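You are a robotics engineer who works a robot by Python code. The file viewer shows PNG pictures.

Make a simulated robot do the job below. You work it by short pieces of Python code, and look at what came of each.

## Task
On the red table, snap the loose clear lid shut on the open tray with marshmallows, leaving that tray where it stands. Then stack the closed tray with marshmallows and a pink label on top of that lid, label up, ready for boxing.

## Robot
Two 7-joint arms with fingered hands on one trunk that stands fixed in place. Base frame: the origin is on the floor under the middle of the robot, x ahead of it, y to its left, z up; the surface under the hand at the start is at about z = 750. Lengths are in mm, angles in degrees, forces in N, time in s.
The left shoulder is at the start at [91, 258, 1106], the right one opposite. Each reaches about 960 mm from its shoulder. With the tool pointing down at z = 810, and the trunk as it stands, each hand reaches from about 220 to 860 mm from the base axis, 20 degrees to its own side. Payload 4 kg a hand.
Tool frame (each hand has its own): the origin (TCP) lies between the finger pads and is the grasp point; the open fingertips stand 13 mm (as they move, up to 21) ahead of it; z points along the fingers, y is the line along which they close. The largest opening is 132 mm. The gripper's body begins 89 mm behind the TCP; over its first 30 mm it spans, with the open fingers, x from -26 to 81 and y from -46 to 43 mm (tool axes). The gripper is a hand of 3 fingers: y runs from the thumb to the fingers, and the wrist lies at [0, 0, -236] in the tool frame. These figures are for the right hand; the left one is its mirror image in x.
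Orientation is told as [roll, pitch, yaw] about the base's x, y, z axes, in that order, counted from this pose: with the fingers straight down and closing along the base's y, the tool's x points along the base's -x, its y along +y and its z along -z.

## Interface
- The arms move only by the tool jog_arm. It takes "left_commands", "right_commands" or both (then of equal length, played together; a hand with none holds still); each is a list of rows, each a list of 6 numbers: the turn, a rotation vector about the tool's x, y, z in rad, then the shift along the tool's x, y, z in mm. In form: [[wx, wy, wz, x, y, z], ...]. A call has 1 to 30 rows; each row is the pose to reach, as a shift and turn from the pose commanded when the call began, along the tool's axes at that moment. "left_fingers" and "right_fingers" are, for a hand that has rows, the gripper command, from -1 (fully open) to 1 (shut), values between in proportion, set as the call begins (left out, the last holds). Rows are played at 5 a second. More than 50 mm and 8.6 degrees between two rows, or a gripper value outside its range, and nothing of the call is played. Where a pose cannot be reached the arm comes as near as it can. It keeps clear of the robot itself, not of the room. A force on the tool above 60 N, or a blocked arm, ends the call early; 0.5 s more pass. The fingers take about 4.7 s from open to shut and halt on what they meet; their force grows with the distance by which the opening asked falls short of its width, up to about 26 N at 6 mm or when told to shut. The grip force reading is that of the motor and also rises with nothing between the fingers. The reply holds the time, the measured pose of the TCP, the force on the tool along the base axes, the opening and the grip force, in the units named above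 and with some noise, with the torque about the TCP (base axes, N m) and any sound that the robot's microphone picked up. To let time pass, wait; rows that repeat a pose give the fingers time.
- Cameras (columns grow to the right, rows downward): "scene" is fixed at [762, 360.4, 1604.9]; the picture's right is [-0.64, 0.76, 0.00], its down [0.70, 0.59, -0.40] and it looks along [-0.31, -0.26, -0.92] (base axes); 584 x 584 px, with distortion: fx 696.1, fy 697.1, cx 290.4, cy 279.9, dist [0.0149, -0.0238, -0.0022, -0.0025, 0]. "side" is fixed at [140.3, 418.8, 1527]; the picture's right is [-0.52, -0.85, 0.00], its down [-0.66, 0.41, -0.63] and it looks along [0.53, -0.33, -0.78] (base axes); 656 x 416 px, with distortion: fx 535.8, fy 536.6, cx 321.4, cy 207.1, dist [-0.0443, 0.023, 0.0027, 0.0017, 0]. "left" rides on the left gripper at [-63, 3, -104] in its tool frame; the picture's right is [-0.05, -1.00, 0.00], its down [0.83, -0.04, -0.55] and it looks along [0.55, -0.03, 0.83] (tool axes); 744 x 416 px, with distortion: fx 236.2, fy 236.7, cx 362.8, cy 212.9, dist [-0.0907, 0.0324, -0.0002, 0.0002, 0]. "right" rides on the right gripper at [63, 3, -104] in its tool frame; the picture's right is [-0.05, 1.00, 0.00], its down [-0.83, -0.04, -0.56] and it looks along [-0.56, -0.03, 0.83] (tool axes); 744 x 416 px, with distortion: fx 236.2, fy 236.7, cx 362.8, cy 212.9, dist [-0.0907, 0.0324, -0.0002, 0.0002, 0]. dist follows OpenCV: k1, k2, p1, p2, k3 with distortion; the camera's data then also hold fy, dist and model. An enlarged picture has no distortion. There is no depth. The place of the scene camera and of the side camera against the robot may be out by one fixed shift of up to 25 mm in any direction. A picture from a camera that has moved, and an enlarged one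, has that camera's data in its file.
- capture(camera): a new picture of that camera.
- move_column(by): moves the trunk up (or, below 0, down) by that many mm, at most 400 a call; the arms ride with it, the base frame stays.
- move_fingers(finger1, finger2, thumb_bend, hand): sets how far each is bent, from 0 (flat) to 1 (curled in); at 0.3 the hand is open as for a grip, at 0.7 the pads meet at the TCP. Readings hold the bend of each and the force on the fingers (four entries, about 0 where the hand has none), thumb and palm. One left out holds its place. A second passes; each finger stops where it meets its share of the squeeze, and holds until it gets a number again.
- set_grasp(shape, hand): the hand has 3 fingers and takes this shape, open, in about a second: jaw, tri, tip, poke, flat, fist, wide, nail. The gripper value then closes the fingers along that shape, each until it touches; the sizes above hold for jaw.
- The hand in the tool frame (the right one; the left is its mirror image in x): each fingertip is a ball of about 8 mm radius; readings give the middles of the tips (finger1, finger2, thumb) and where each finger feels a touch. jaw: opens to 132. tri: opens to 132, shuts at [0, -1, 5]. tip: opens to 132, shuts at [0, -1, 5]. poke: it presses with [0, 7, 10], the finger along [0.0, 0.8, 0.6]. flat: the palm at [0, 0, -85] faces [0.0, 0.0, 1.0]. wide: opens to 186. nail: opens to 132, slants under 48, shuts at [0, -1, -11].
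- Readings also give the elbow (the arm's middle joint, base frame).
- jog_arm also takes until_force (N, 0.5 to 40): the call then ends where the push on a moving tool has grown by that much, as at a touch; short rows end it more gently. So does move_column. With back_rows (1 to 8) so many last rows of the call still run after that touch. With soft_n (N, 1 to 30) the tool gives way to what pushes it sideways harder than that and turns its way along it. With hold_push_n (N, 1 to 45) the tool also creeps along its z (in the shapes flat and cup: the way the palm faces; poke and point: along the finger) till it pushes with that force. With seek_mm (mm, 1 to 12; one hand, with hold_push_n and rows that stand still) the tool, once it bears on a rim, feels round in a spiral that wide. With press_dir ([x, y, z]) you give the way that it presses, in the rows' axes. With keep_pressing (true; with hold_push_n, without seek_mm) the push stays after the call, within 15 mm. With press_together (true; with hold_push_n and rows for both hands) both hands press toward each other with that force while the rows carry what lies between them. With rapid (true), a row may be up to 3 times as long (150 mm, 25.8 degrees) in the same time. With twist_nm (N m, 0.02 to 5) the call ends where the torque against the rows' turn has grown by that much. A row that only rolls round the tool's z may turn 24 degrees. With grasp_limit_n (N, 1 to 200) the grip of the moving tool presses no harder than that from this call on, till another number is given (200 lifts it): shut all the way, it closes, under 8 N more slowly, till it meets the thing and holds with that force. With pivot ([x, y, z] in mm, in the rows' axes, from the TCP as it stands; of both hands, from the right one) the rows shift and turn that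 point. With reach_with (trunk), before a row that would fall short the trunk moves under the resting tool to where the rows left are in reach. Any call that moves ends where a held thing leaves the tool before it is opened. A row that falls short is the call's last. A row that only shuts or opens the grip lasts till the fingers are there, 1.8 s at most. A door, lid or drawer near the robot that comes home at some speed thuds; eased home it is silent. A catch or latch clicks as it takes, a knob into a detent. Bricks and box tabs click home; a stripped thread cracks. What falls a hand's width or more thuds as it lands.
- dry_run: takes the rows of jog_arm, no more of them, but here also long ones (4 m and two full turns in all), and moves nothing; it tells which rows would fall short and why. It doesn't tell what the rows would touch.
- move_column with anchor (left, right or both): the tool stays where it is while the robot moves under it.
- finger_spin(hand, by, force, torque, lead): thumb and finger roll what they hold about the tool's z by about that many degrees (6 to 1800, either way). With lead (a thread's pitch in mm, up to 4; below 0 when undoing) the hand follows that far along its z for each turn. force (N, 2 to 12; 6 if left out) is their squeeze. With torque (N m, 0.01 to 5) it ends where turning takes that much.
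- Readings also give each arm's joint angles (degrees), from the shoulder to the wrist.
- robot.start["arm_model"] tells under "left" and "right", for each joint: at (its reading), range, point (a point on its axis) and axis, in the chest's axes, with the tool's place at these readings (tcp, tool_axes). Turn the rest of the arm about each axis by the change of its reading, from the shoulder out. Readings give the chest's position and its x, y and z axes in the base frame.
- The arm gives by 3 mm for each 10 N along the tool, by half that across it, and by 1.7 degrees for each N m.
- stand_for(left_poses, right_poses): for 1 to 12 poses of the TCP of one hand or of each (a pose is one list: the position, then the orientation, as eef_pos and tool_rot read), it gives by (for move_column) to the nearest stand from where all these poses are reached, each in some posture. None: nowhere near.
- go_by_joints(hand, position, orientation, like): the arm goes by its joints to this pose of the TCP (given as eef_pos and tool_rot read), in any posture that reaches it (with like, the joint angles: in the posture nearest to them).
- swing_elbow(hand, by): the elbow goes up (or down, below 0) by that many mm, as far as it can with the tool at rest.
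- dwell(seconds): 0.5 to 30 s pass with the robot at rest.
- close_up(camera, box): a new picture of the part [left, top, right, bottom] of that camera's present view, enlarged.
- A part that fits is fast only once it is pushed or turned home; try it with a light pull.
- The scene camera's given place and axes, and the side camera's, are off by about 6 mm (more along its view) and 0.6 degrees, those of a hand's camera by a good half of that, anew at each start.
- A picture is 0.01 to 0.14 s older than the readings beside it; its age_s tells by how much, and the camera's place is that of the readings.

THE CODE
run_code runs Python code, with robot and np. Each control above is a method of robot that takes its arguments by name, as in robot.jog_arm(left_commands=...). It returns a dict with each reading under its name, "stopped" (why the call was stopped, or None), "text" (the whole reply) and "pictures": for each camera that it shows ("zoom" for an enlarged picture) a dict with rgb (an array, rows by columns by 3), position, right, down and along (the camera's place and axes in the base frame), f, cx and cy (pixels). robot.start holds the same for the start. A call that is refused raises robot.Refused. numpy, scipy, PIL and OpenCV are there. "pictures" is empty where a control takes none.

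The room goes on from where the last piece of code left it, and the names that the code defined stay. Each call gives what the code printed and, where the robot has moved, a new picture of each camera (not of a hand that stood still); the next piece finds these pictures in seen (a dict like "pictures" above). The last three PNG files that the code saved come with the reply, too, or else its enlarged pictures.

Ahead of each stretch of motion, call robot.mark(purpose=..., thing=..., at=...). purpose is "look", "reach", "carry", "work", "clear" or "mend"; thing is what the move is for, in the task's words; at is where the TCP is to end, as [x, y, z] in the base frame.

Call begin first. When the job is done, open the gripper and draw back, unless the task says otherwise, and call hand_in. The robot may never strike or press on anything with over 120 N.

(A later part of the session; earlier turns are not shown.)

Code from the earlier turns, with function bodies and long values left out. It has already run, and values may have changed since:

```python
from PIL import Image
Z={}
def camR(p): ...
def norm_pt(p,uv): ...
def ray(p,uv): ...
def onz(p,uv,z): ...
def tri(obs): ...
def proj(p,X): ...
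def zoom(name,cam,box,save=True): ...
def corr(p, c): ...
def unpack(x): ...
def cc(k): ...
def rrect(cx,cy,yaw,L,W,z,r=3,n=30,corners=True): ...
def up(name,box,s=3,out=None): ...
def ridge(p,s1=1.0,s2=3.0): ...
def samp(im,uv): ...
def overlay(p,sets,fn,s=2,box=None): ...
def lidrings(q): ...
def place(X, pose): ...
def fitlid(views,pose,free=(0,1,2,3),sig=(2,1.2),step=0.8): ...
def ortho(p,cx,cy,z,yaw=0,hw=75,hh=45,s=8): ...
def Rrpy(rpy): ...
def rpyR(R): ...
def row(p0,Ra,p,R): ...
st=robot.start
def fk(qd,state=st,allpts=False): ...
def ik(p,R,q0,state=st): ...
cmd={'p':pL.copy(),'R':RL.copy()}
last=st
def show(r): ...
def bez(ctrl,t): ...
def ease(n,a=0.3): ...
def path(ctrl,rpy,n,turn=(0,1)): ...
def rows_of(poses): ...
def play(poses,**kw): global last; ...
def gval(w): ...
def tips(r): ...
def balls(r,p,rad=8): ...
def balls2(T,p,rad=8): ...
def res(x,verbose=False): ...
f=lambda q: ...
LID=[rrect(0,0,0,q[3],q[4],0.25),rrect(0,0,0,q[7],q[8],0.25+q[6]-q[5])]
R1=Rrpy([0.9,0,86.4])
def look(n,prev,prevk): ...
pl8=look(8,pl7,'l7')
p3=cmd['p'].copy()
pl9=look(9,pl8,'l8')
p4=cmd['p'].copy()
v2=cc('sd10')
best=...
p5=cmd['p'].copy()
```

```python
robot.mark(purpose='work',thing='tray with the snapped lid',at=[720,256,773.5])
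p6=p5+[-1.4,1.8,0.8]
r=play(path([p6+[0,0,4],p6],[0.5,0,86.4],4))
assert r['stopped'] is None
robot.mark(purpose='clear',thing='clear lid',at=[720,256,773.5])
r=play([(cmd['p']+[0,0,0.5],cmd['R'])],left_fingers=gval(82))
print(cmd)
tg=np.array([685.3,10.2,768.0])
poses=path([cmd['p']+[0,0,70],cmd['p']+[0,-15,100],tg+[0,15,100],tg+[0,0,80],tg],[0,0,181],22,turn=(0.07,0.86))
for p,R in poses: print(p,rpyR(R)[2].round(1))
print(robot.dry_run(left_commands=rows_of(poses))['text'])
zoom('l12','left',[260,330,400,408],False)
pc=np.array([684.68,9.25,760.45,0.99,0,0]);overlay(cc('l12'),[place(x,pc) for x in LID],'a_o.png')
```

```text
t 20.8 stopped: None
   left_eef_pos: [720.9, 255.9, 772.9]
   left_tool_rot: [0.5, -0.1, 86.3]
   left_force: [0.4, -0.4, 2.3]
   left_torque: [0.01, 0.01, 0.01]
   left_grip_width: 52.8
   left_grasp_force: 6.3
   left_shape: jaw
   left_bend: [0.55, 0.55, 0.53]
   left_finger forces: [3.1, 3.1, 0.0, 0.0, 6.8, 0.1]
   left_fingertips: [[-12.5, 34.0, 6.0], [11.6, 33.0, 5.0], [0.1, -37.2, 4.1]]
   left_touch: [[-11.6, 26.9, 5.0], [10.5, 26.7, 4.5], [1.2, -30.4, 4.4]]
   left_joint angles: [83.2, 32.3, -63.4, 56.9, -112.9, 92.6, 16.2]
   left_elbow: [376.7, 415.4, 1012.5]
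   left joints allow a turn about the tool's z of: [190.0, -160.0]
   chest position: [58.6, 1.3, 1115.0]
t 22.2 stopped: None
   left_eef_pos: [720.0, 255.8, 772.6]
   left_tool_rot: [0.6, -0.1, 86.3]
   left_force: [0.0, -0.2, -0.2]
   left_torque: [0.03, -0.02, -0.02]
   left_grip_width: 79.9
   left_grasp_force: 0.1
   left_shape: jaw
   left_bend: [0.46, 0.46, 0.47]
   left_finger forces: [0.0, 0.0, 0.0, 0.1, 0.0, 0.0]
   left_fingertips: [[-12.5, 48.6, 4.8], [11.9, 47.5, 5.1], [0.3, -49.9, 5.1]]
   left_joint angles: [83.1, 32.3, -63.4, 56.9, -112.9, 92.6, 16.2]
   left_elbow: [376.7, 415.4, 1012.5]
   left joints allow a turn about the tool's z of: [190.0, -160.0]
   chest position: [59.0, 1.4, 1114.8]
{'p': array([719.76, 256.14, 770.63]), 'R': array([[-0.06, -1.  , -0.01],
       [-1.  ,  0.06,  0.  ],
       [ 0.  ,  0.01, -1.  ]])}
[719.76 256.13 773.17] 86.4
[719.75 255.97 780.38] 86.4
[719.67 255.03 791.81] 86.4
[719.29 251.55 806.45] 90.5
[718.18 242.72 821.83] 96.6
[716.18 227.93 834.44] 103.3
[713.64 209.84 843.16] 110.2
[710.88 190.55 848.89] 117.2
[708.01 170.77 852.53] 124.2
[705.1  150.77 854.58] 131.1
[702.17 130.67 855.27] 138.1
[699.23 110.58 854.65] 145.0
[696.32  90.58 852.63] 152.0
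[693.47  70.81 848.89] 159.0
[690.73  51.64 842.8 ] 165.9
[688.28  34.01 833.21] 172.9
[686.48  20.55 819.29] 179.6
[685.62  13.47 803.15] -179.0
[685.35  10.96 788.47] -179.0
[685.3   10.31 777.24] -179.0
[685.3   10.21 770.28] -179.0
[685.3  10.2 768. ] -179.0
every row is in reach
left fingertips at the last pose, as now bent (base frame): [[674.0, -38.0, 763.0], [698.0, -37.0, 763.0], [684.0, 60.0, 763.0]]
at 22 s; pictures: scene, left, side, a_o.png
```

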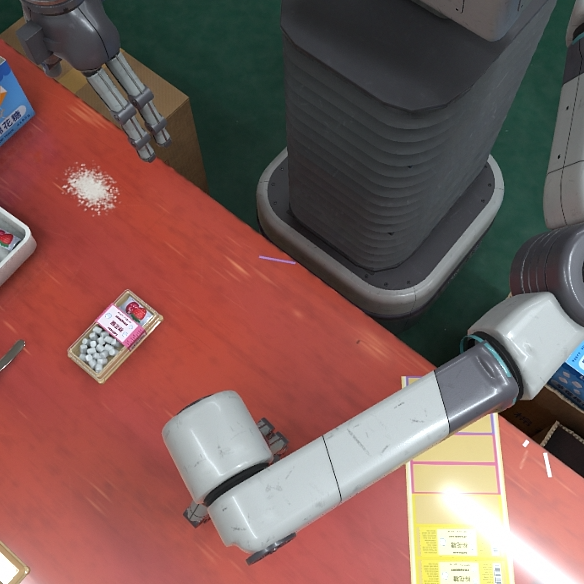

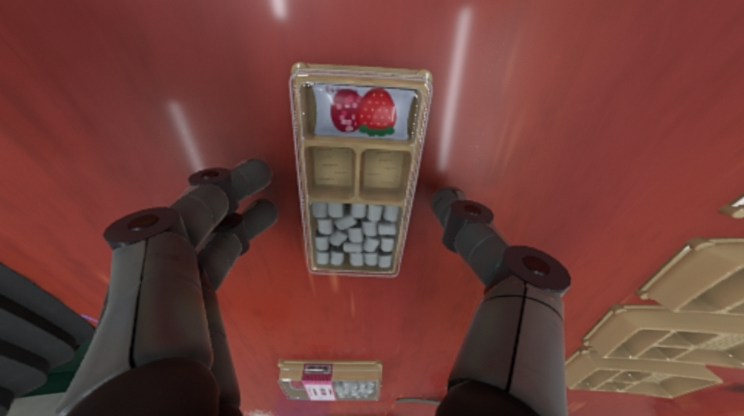

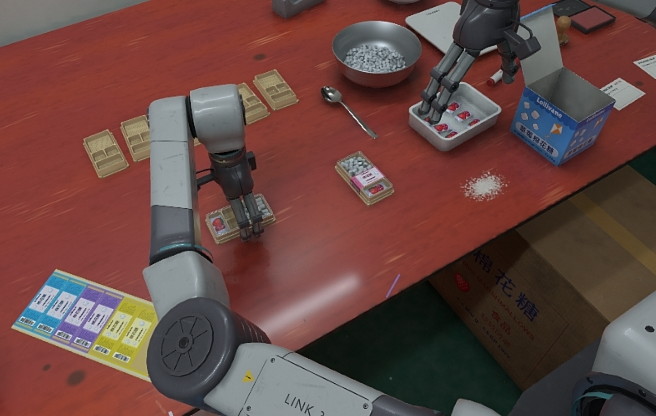

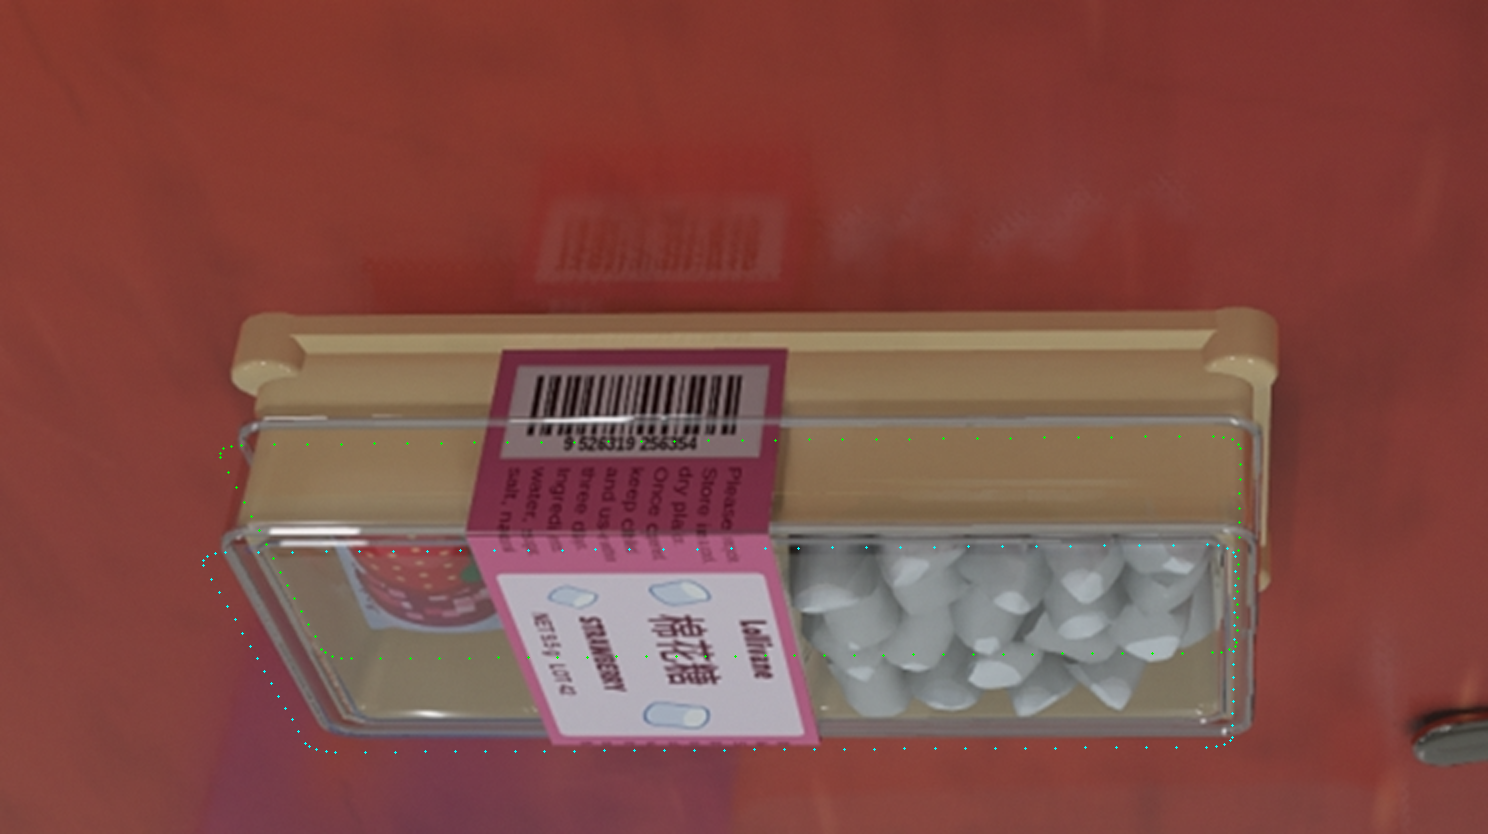

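```python
tg=np.array([685.8,9.0,767.0])
poses=path([cmd['p']+[0,0,60],cmd['p']+[0,-15,75],tg+[0,10,80],tg+[0,0,75],tg],[0,0,181],20,turn=(0.07,0.88))
robot.mark(purpose='reach',thing='closed tray with marshmallows and a pink label',at=[685.8,9.0,768.5])
r=play(poses)
zoom('l13','left',[170,55,580,285],False);zoom('sc13','scene',[180,425,300,545],False);zoom('sd13','side',[185,180,295,250],False)
v=cc('l13')
best=min((fitlid([v],[x,y,z,1,0,0],step=.5,sig=(2,1.3)) for x in(684,686,688) for y in (8.5,10.5,12.5) for z in(758,760.5)),key=lambda a:a[1]);print(best,Z['l13']['position'])
pc13=best[0];overlay(v,[place(x,pc13) for x in LID]+[balls(last,v)],'a_o.png')
b2=min((fitlid([cc('sc13')],[x,y,760.4,86.3,0,0],free=(0,1,3),step=.4,sig=(1.5,1.1)) for x in(719.5,721) for y in (255.5,257)),key=lambda a:a[1]);print(b2)
plow=b2[0];overlay(cc('sc13'),[place(x,plow) for x in LID],'b_o.png');overlay(cc('sd13'),[place(x,plow) for x in LID],'c_o.png')
```

```text
t 27.1 stopped: None
   left_eef_pos: [686.2, 9.3, 768.7]
   left_tool_rot: [-0.3, 0.0, -178.8]
   left_force: [-0.1, 0.9, 0.5]
   left_torque: [0.02, 0.0, -0.02]
   left_grip_width: 80.1
   left_grasp_force: 0.1
   left_shape: jaw
   left_bend: [0.46, 0.46, 0.47]
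   left_finger forces: [0.0, 0.0, 0.0, 0.0, 0.0, 0.0]
   left_fingertips: [[-12.5, 48.6, 4.8], [11.9, 47.5, 5.1], [0.3, -49.9, 5.1]]
   left_joint angles: [82.2, 6.8, -61.9, 52.4, -123.0, 95.0, 129.6]
   left_elbow: [413.1, 272.3, 992.1]
   left joints allow a turn about the tool's z of: [300.0, -50.0]
   chest position: [57.7, -0.5, 1115.4]
(array([686.76,  10.52, 759.61,   1.03,   0.  ,   0.  ]), np.float64(-9.444007017756999)) [623.4   4.6 870.5]
(array([720.56, 256.65, 760.4 ,  86.4 ,   0.  ,   0.  ]), np.float64(-13.08750708890551))
at 27 s; pictures: scene, left, side, a_o.png, b_o.png, c_o.png
```

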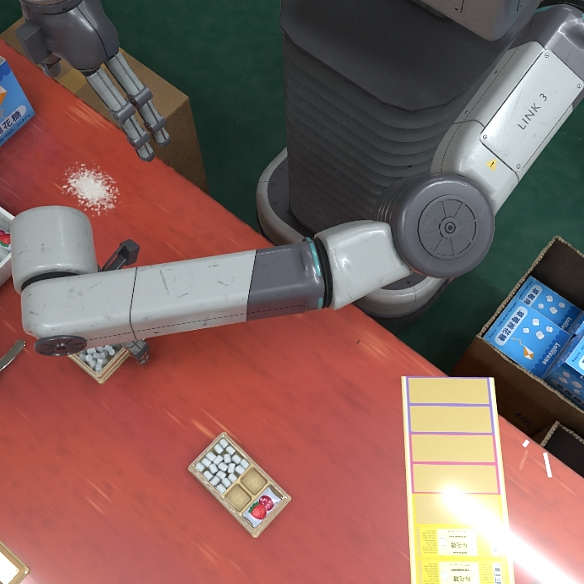

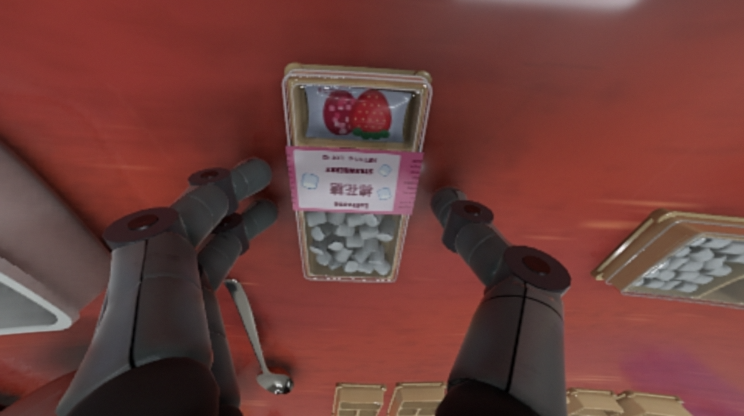

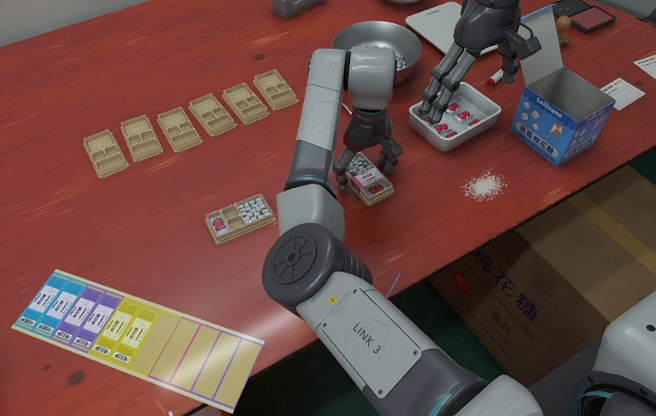

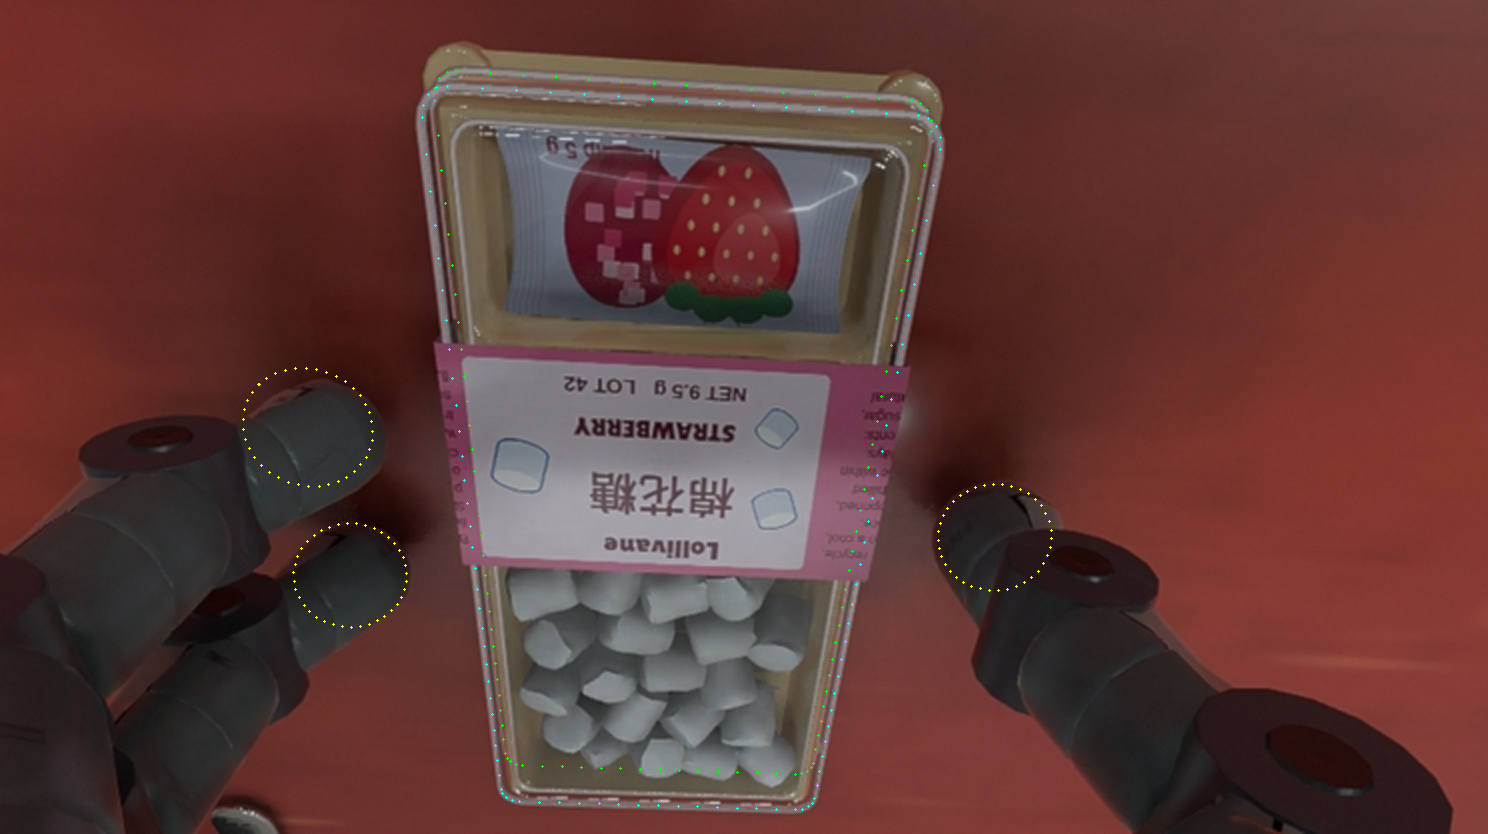

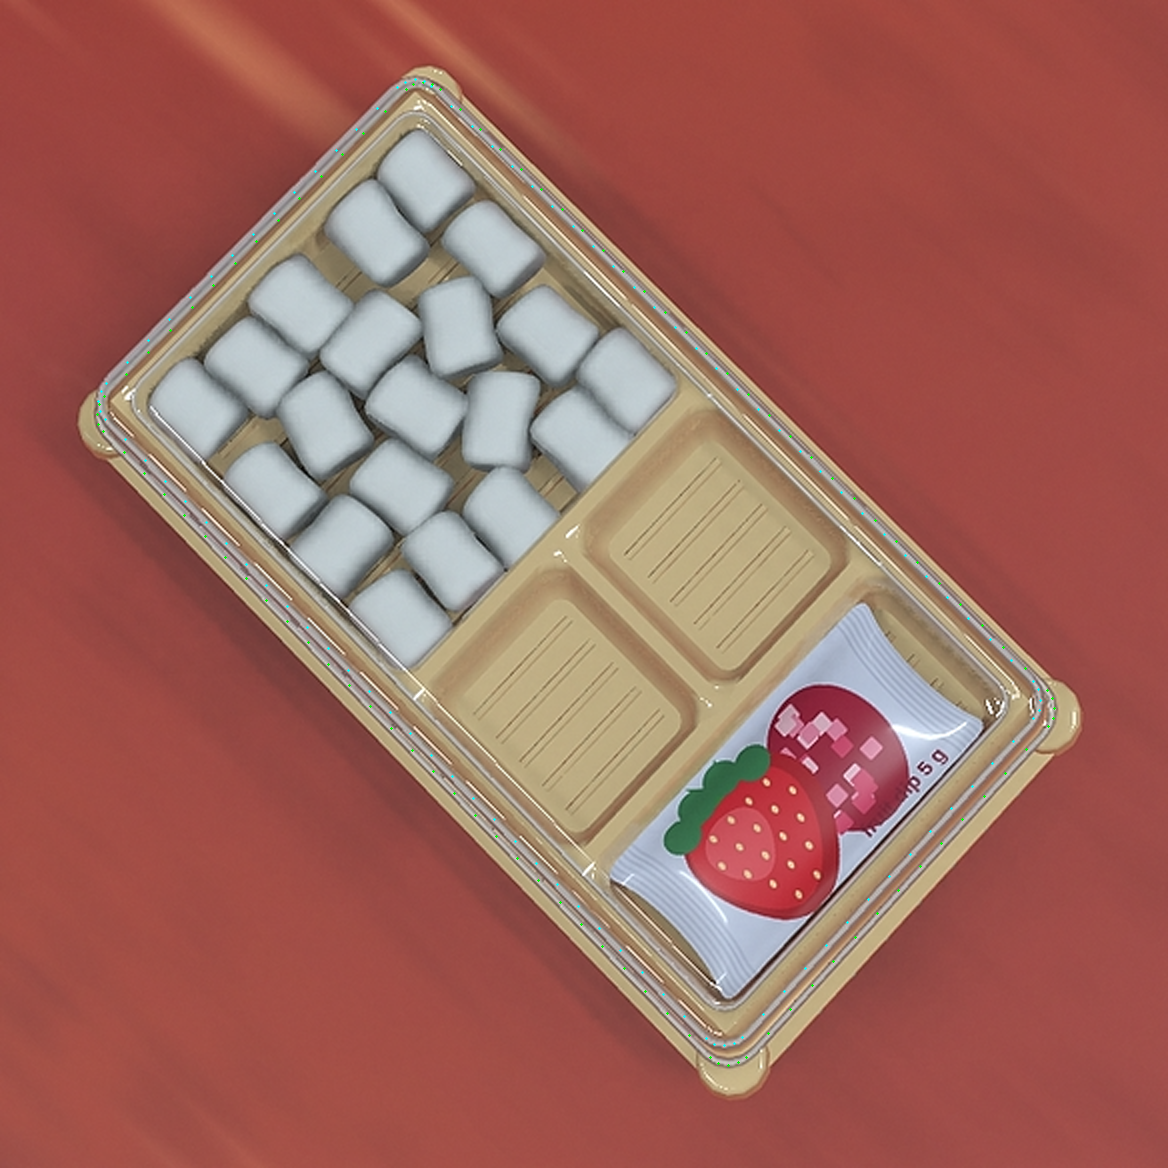

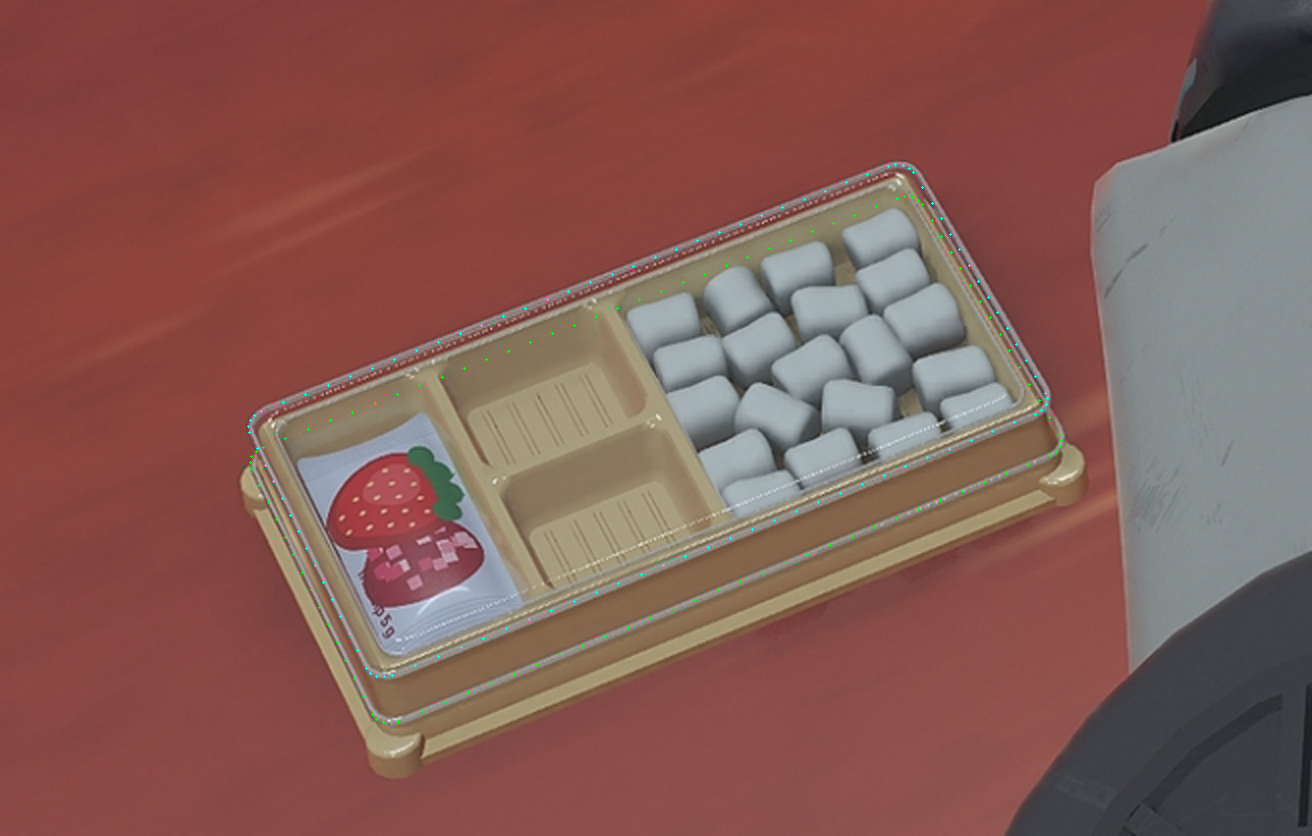

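```python
robot.mark(purpose='reach',thing='closed tray with marshmallows and a pink label',at=[685.8,9.0,768.5])
r=play([(cmd['p'],cmd['R'])]*5,left_fingers=1.0,grasp_limit_n=10)
zoom('l14','left',[170,55,580,285],False);v=cc('l14')
g=pc13.copy();g[:3]+=Z['l14']['position']-Z['l13']['position']
pc14,s_=fitlid([v],g,step=.5,sig=(2,1.3));print(pc14,s_)
overlay(v,[place(x,pc14) for x in LID],'a_o.png')
def intool(p,k):
    Rc=camR(Z[k]);Rct=camR({'right':[-0.05,-1,0],'down':[.83,-.04,-.55],'along':[.55,-.03,.83]})
    Rct=Rrpy(st['left_tool_rot']).T@camR(st['pictures']['left'])
    Rt=Rc@Rct.T;return Rt.T@(p[:3]-Z[k]['position'])+[-63,3,-104]
print(intool(pl9,'l9'),intool(pc13,'l13'),intool(pc14,'l14'))
```

```text
t 29.5 stopped: None
   left_eef_pos: [686.2, 9.1, 768.9]
   left_tool_rot: [-0.3, 0.0, -178.9]
   left_force: [0.0, -0.4, -0.8]
   left_mean force: [0.17, -0.01, 0.04]
   left_torque: [0.01, -0.01, -0.01]
   left_grip_width: 53.2
   left_grasp_force: 10.2
   left_shape: jaw
   left_bend: [0.54, 0.54, 0.54]
   left_finger forces: [5.2, 4.6, 0.0, 0.0, 9.7, 0.0]
   left_fingertips: [[-11.6, 34.9, 4.5], [11.6, 33.4, 4.3], [-0.1, -36.7, 4.1]]
   left_touch: [[-10.8, 29.5, 4.9], [11.8, 28.3, 4.7], [-0.5, -29.1, 4.5]]
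   left_joint angles: [82.2, 6.8, -61.9, 52.3, -123.0, 95.0, 129.7]
   left_elbow: [412.0, 271.4, 995.0]
   left joints allow a turn about the tool's z of: [300.0, -50.0]
   chest position: [57.7, -0.5, 1115.4]
   heard: pop
[686.75  10.54 759.97   0.98   0.     0.  ] -9.972718289043268
[ 0.18 -1.54 12.68] [ 0.26 -1.07  7.03] [ 0.31 -1.29  6.79]
at 30 s; pictures: scene, left, side, a_o.png
```

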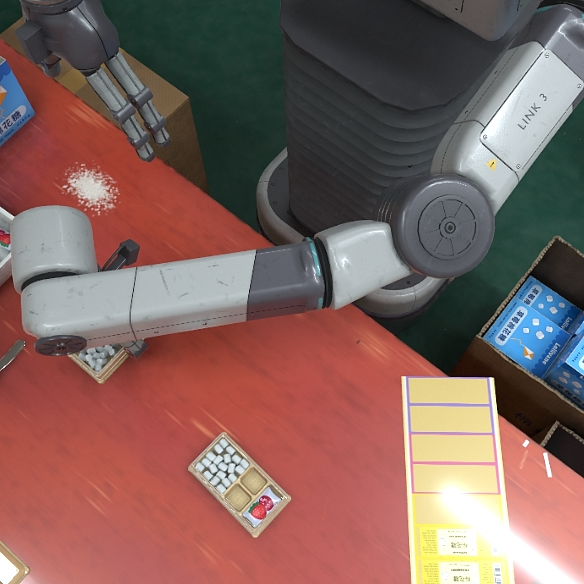

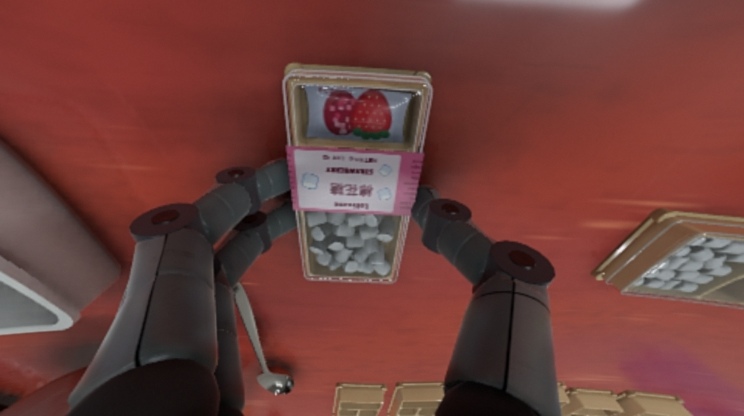

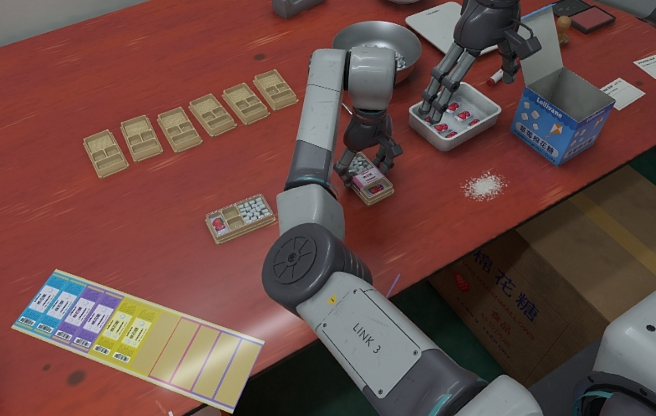

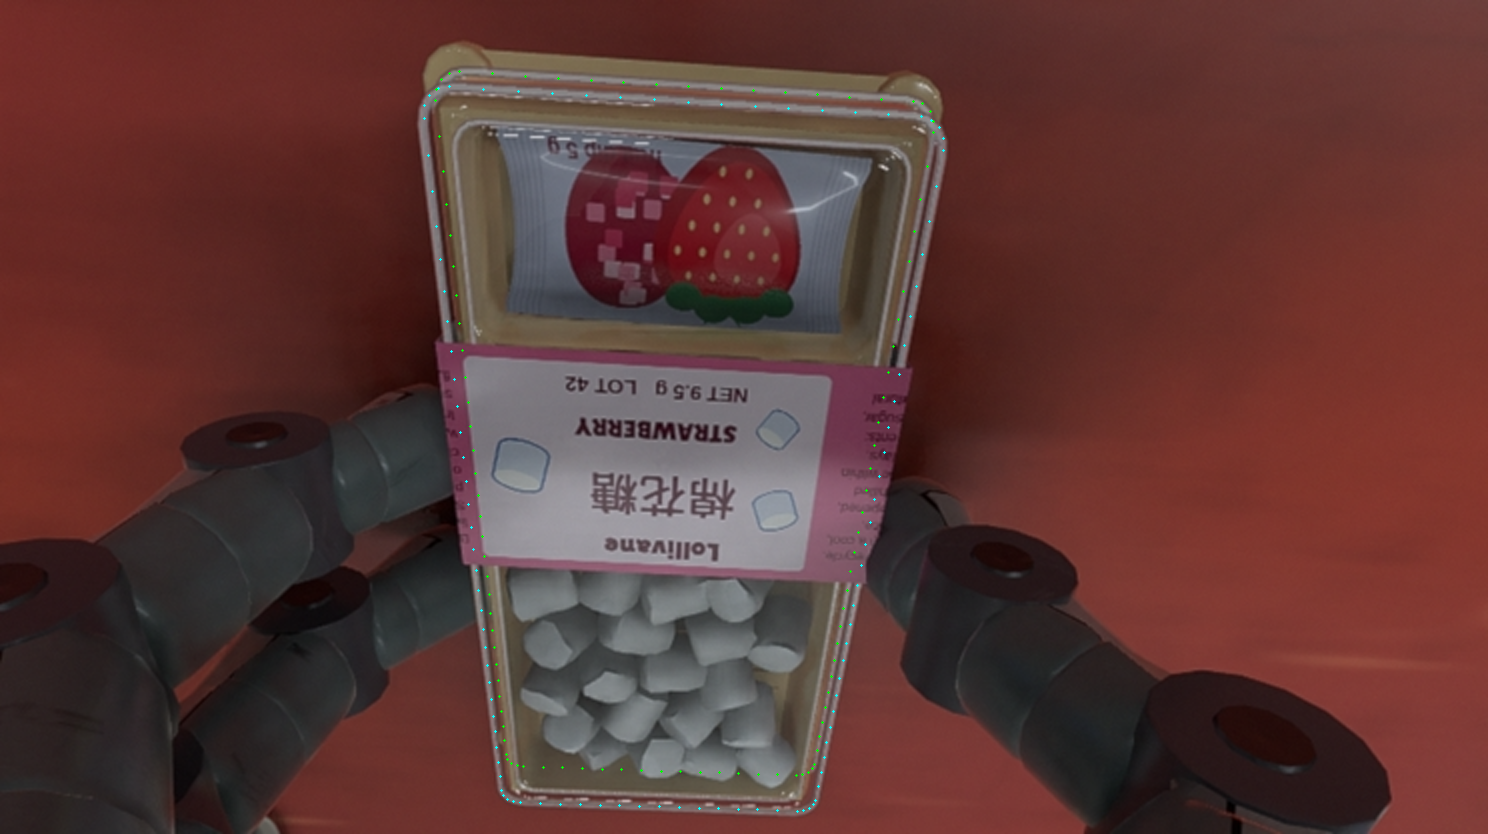

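```python
zoom('sd14','side',[308,143,420,214],False);zoom('sd14o','side',[185,180,295,250],False);zoom('sc14','scene',[58,278,172,392],False)
Image.fromarray(np.vstack([Z['sd_closed']['rgb'][180:390,200:560],Z['sd14']['rgb'][180:390,200:560]])).resize((1260,1470),Image.LANCZOS).save('a_o.png')
Image.fromarray(np.vstack([Z['sc_closed']['rgb'][340:560,20:480],Z['sc14']['rgb'][340:560,20:480]])).resize((1380,1320),Image.LANCZOS).save('b_o.png')
Image.fromarray(np.vstack([Z['sd13']['rgb'],Z['sd14o']['rgb']])).save('c_o.png')
```

```text
at 35 s; pictures: a_o.png, b_o.png, c_o.png
```

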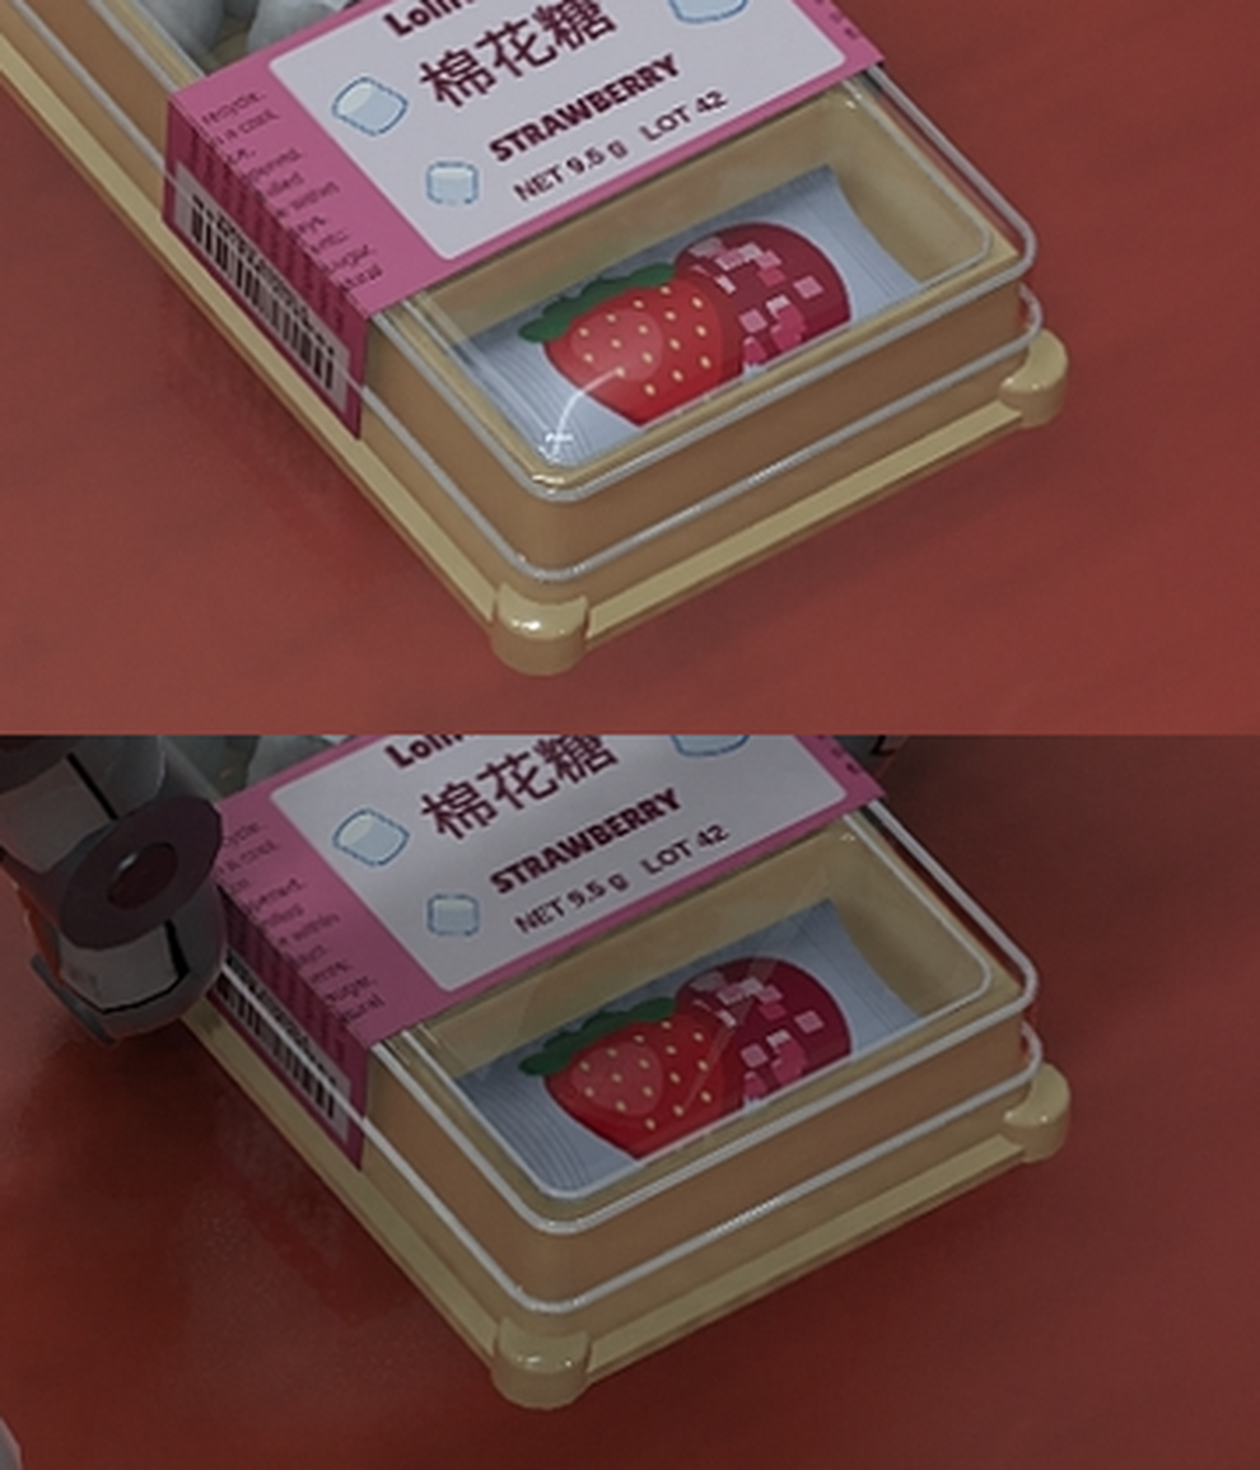

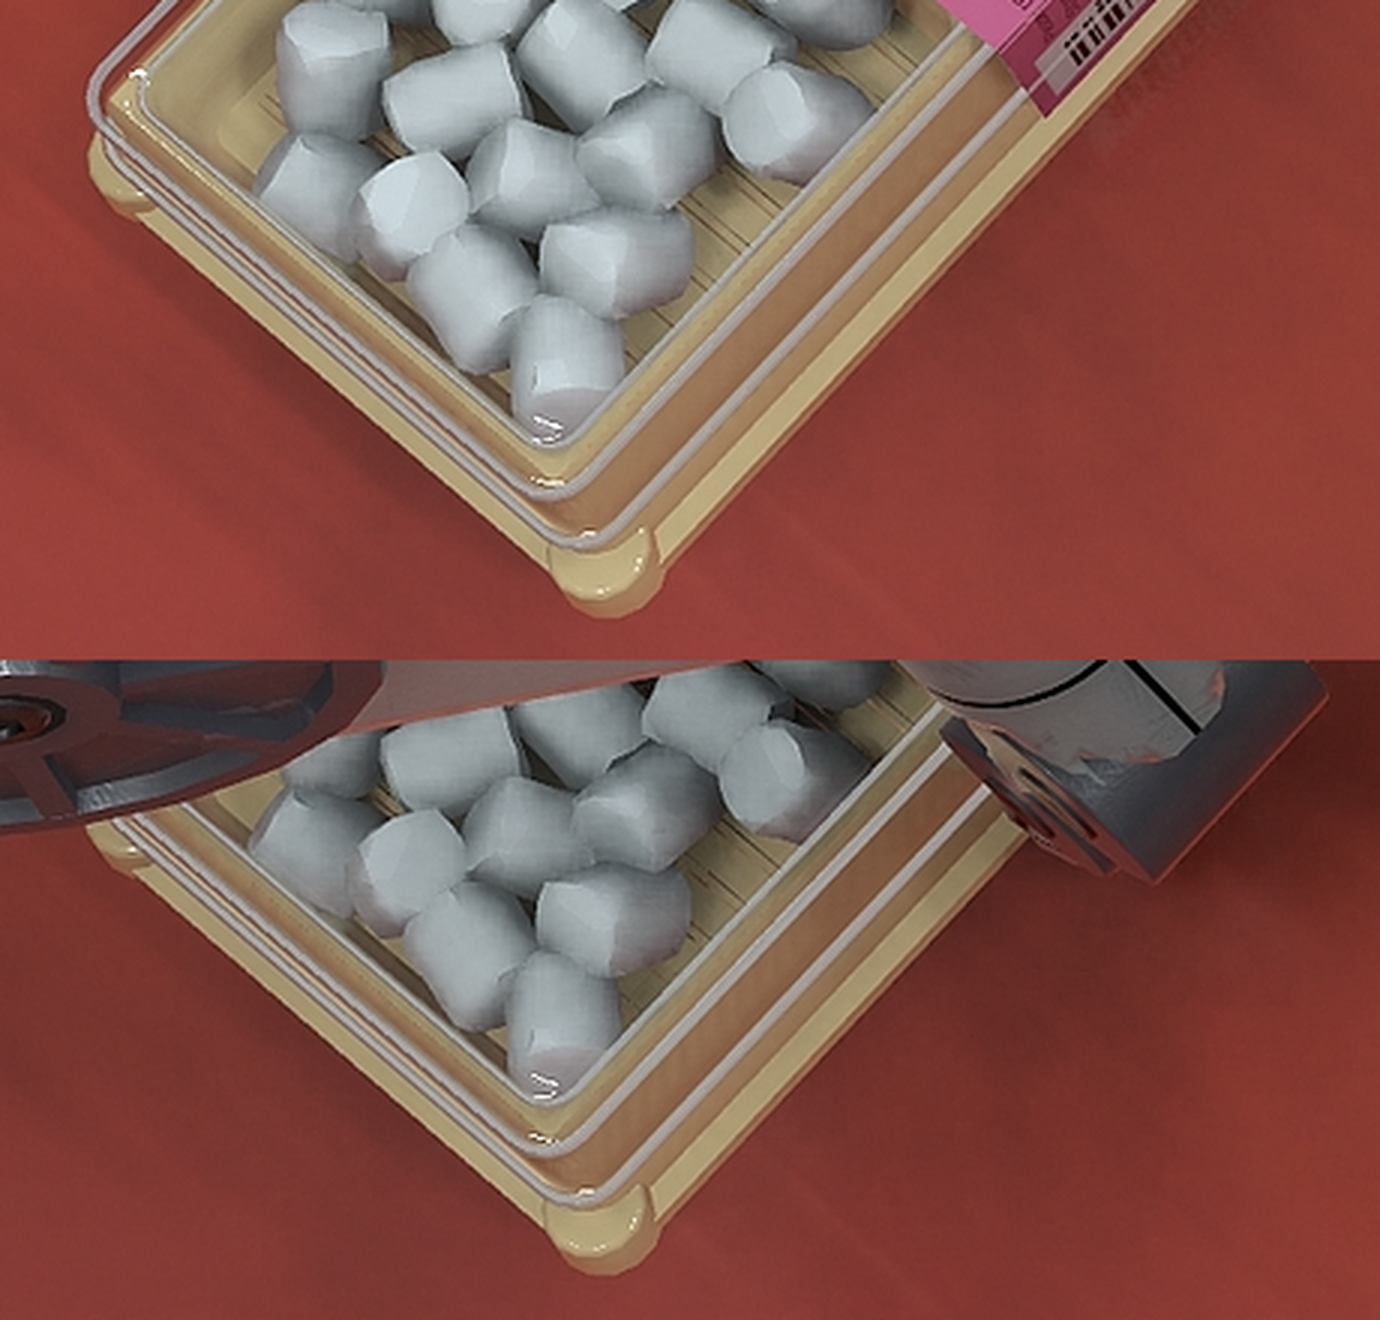

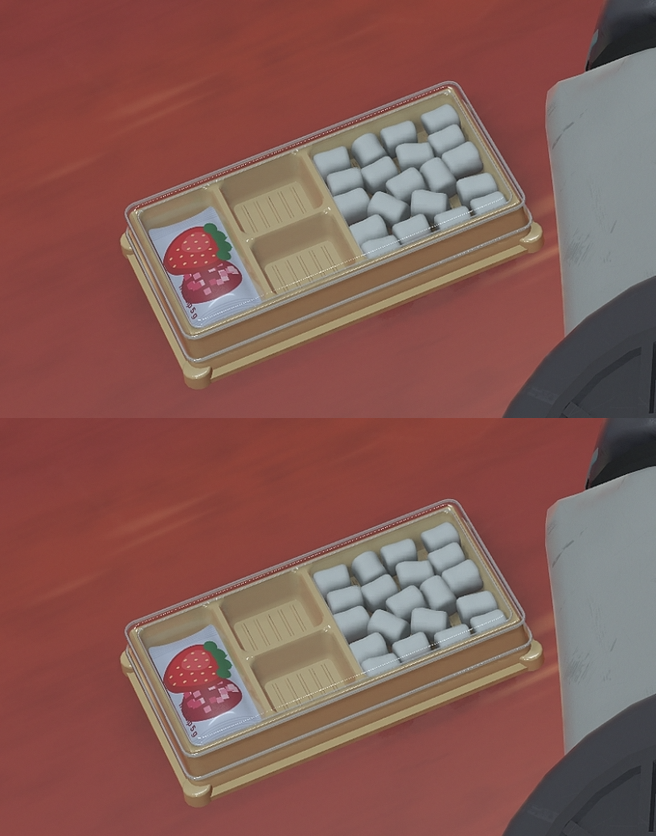

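```python
robot.mark(purpose='mend',thing='lid of the closed tray with the pink label',at=[685.8,9.0,767.5])
p7=cmd['p'].copy();R7=cmd['R']
r=play([(p7+[0,0,-z],R7) for z in [0.3,1.0,1.7,2.3,2.8]],grasp_limit_n=6,until_force=9)
zoom('l15','left',[170,55,580,285],False)
Image.fromarray(np.hstack([Z[k]['rgb'][:,190:500] for k in('l13','l14','l15')])).resize((1860,834),Image.LANCZOS).save('b_o.png')
```

```text
t 36.5 stopped: None
   left_eef_pos: [686.1, 9.1, 765.8]
   left_tool_rot: [-0.2, 0.0, -178.9]
   left_force: [-0.1, 0.8, 5.3]
   left_torque: [0.03, -0.01, 0.02]
   left_grip_width: 53.6
   left_grasp_force: 6.5
   left_shape: jaw
   left_bend: [0.54, 0.54, 0.54]
   left_finger forces: [3.6, 3.1, 0.1, 0.0, 6.9, 0.0]
   left_fingertips: [[-11.6, 34.9, 4.5], [11.6, 33.4, 4.3], [-0.1, -36.7, 4.1]]
   left_touch: [[-11.2, 28.7, 4.6], [11.9, 27.9, 6.2], [-0.8, -30.9, 3.9]]
   left_joint angles: [82.2, 6.7, -61.9, 52.0, -123.1, 94.8, 129.5]
   left_elbow: [407.1, 271.8, 993.4]
   left joints allow a turn about the tool's z of: [300.0, -50.0]
   chest position: [57.8, -0.4, 1116.0]
at 37 s; pictures: scene, side, b_o.png
```

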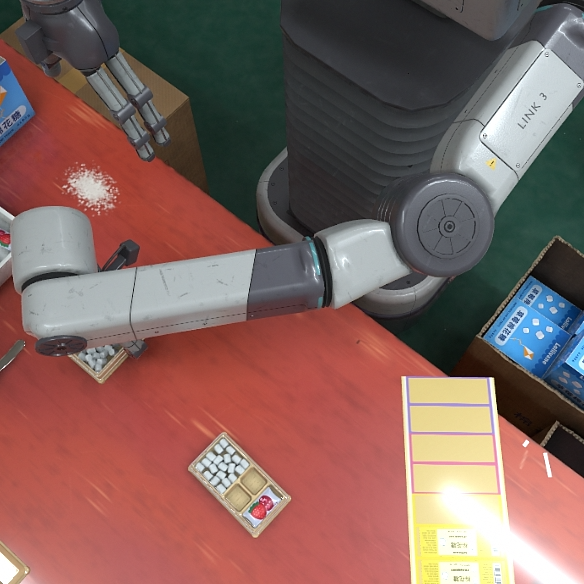

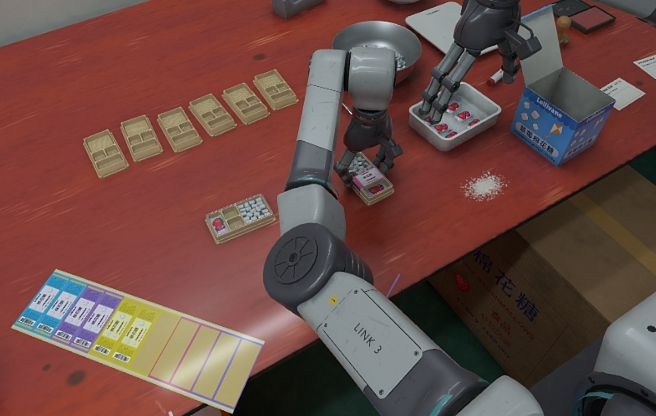

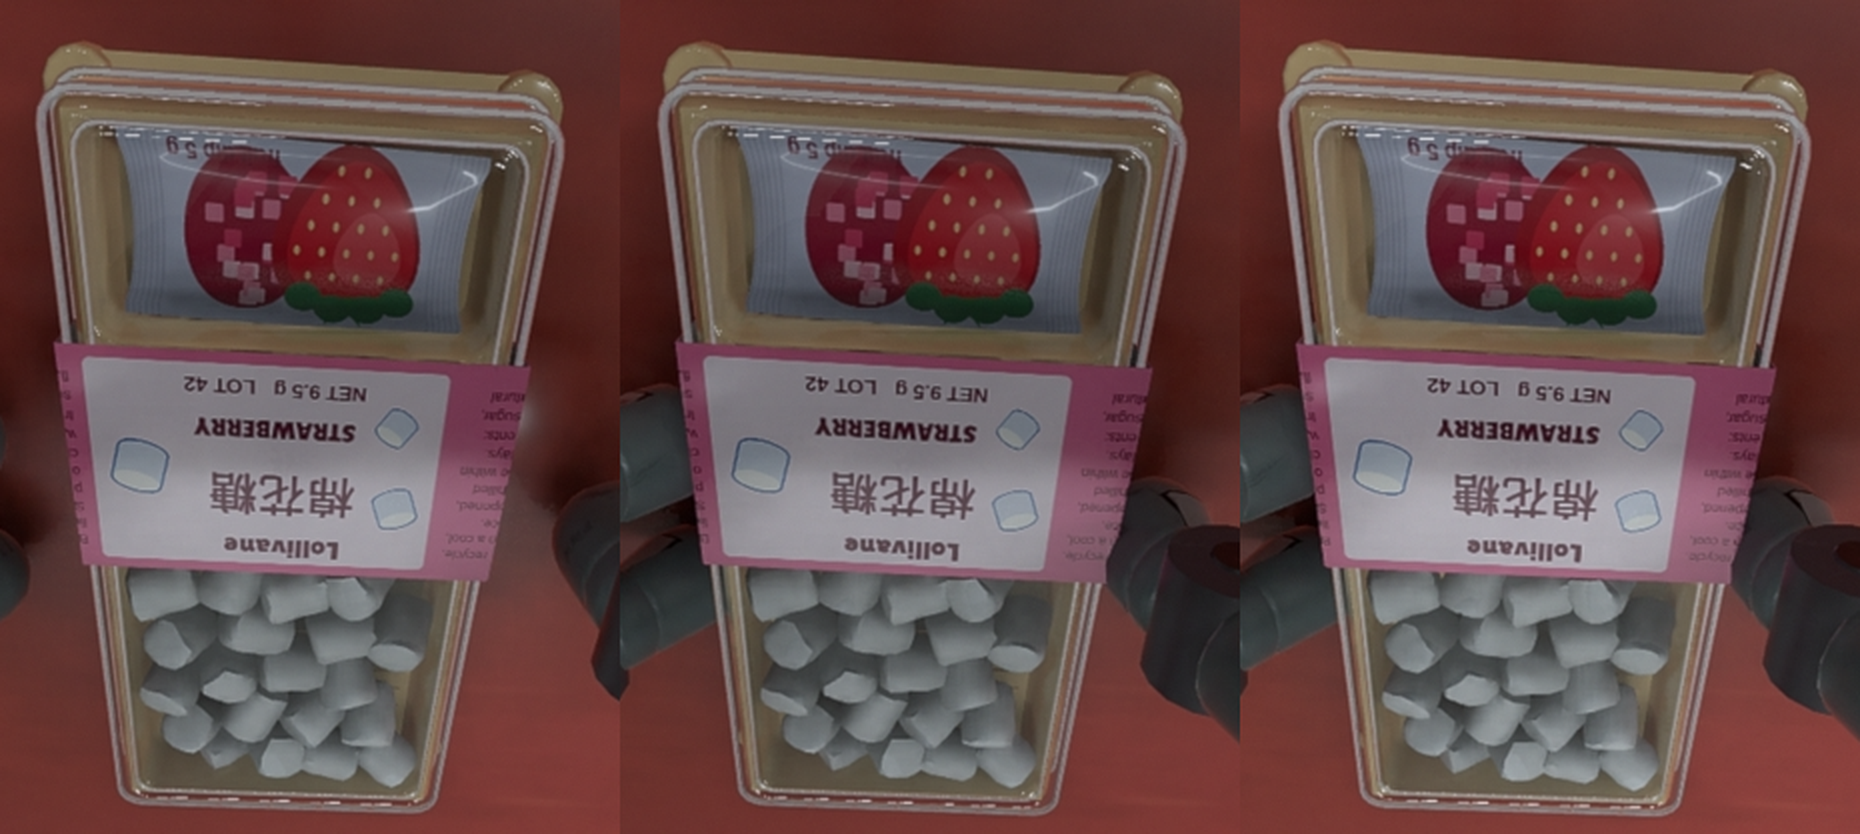

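```python
r=play([(p7+[0,0,-z],R7) for z in [3.5,4.1,4.6,4.6]],until_force=6)
zoom('l16','left',[170,55,580,285],False);zoom('sd16','side',[308,143,420,214],False)
Image.fromarray(np.hstack([Z[k]['rgb'][:,190:500] for k in('l13','l15','l16')])).resize((1860,834),Image.LANCZOS).save('b_o.png')
```

```text
t 42.1 stopped: None
   left_eef_pos: [686.2, 9.0, 765.8]
   left_tool_rot: [-0.2, 0.0, -178.9]
   left_force: [-1.2, 0.5, 4.3]
   left_torque: [-0.01, 0.04, 0.01]
   left_grip_width: 53.7
   left_grasp_force: 5.5
   left_shape: jaw
   left_bend: [0.54, 0.54, 0.53]
   left_finger forces: [3.4, 3.1, 0.0, 0.1, 6.7, 0.0]
   left_fingertips: [[-11.6, 34.9, 4.5], [11.6, 33.4, 4.3], [0.3, -36.8, 4.2]]
   left_touch: [[-10.9, 28.7, 4.3], [11.6, 28.5, 6.0], [0.6, -30.1, 4.1]]
   left_joint angles: [82.2, 6.6, -61.9, 52.0, -123.1, 94.8, 129.4]
   left_elbow: [407.1, 271.8, 993.4]
   left joints allow a turn about the tool's z of: [300.0, -50.0]
   chest position: [57.8, -0.4, 1115.9]
at 43 s; pictures: scene, side, b_o.png
```

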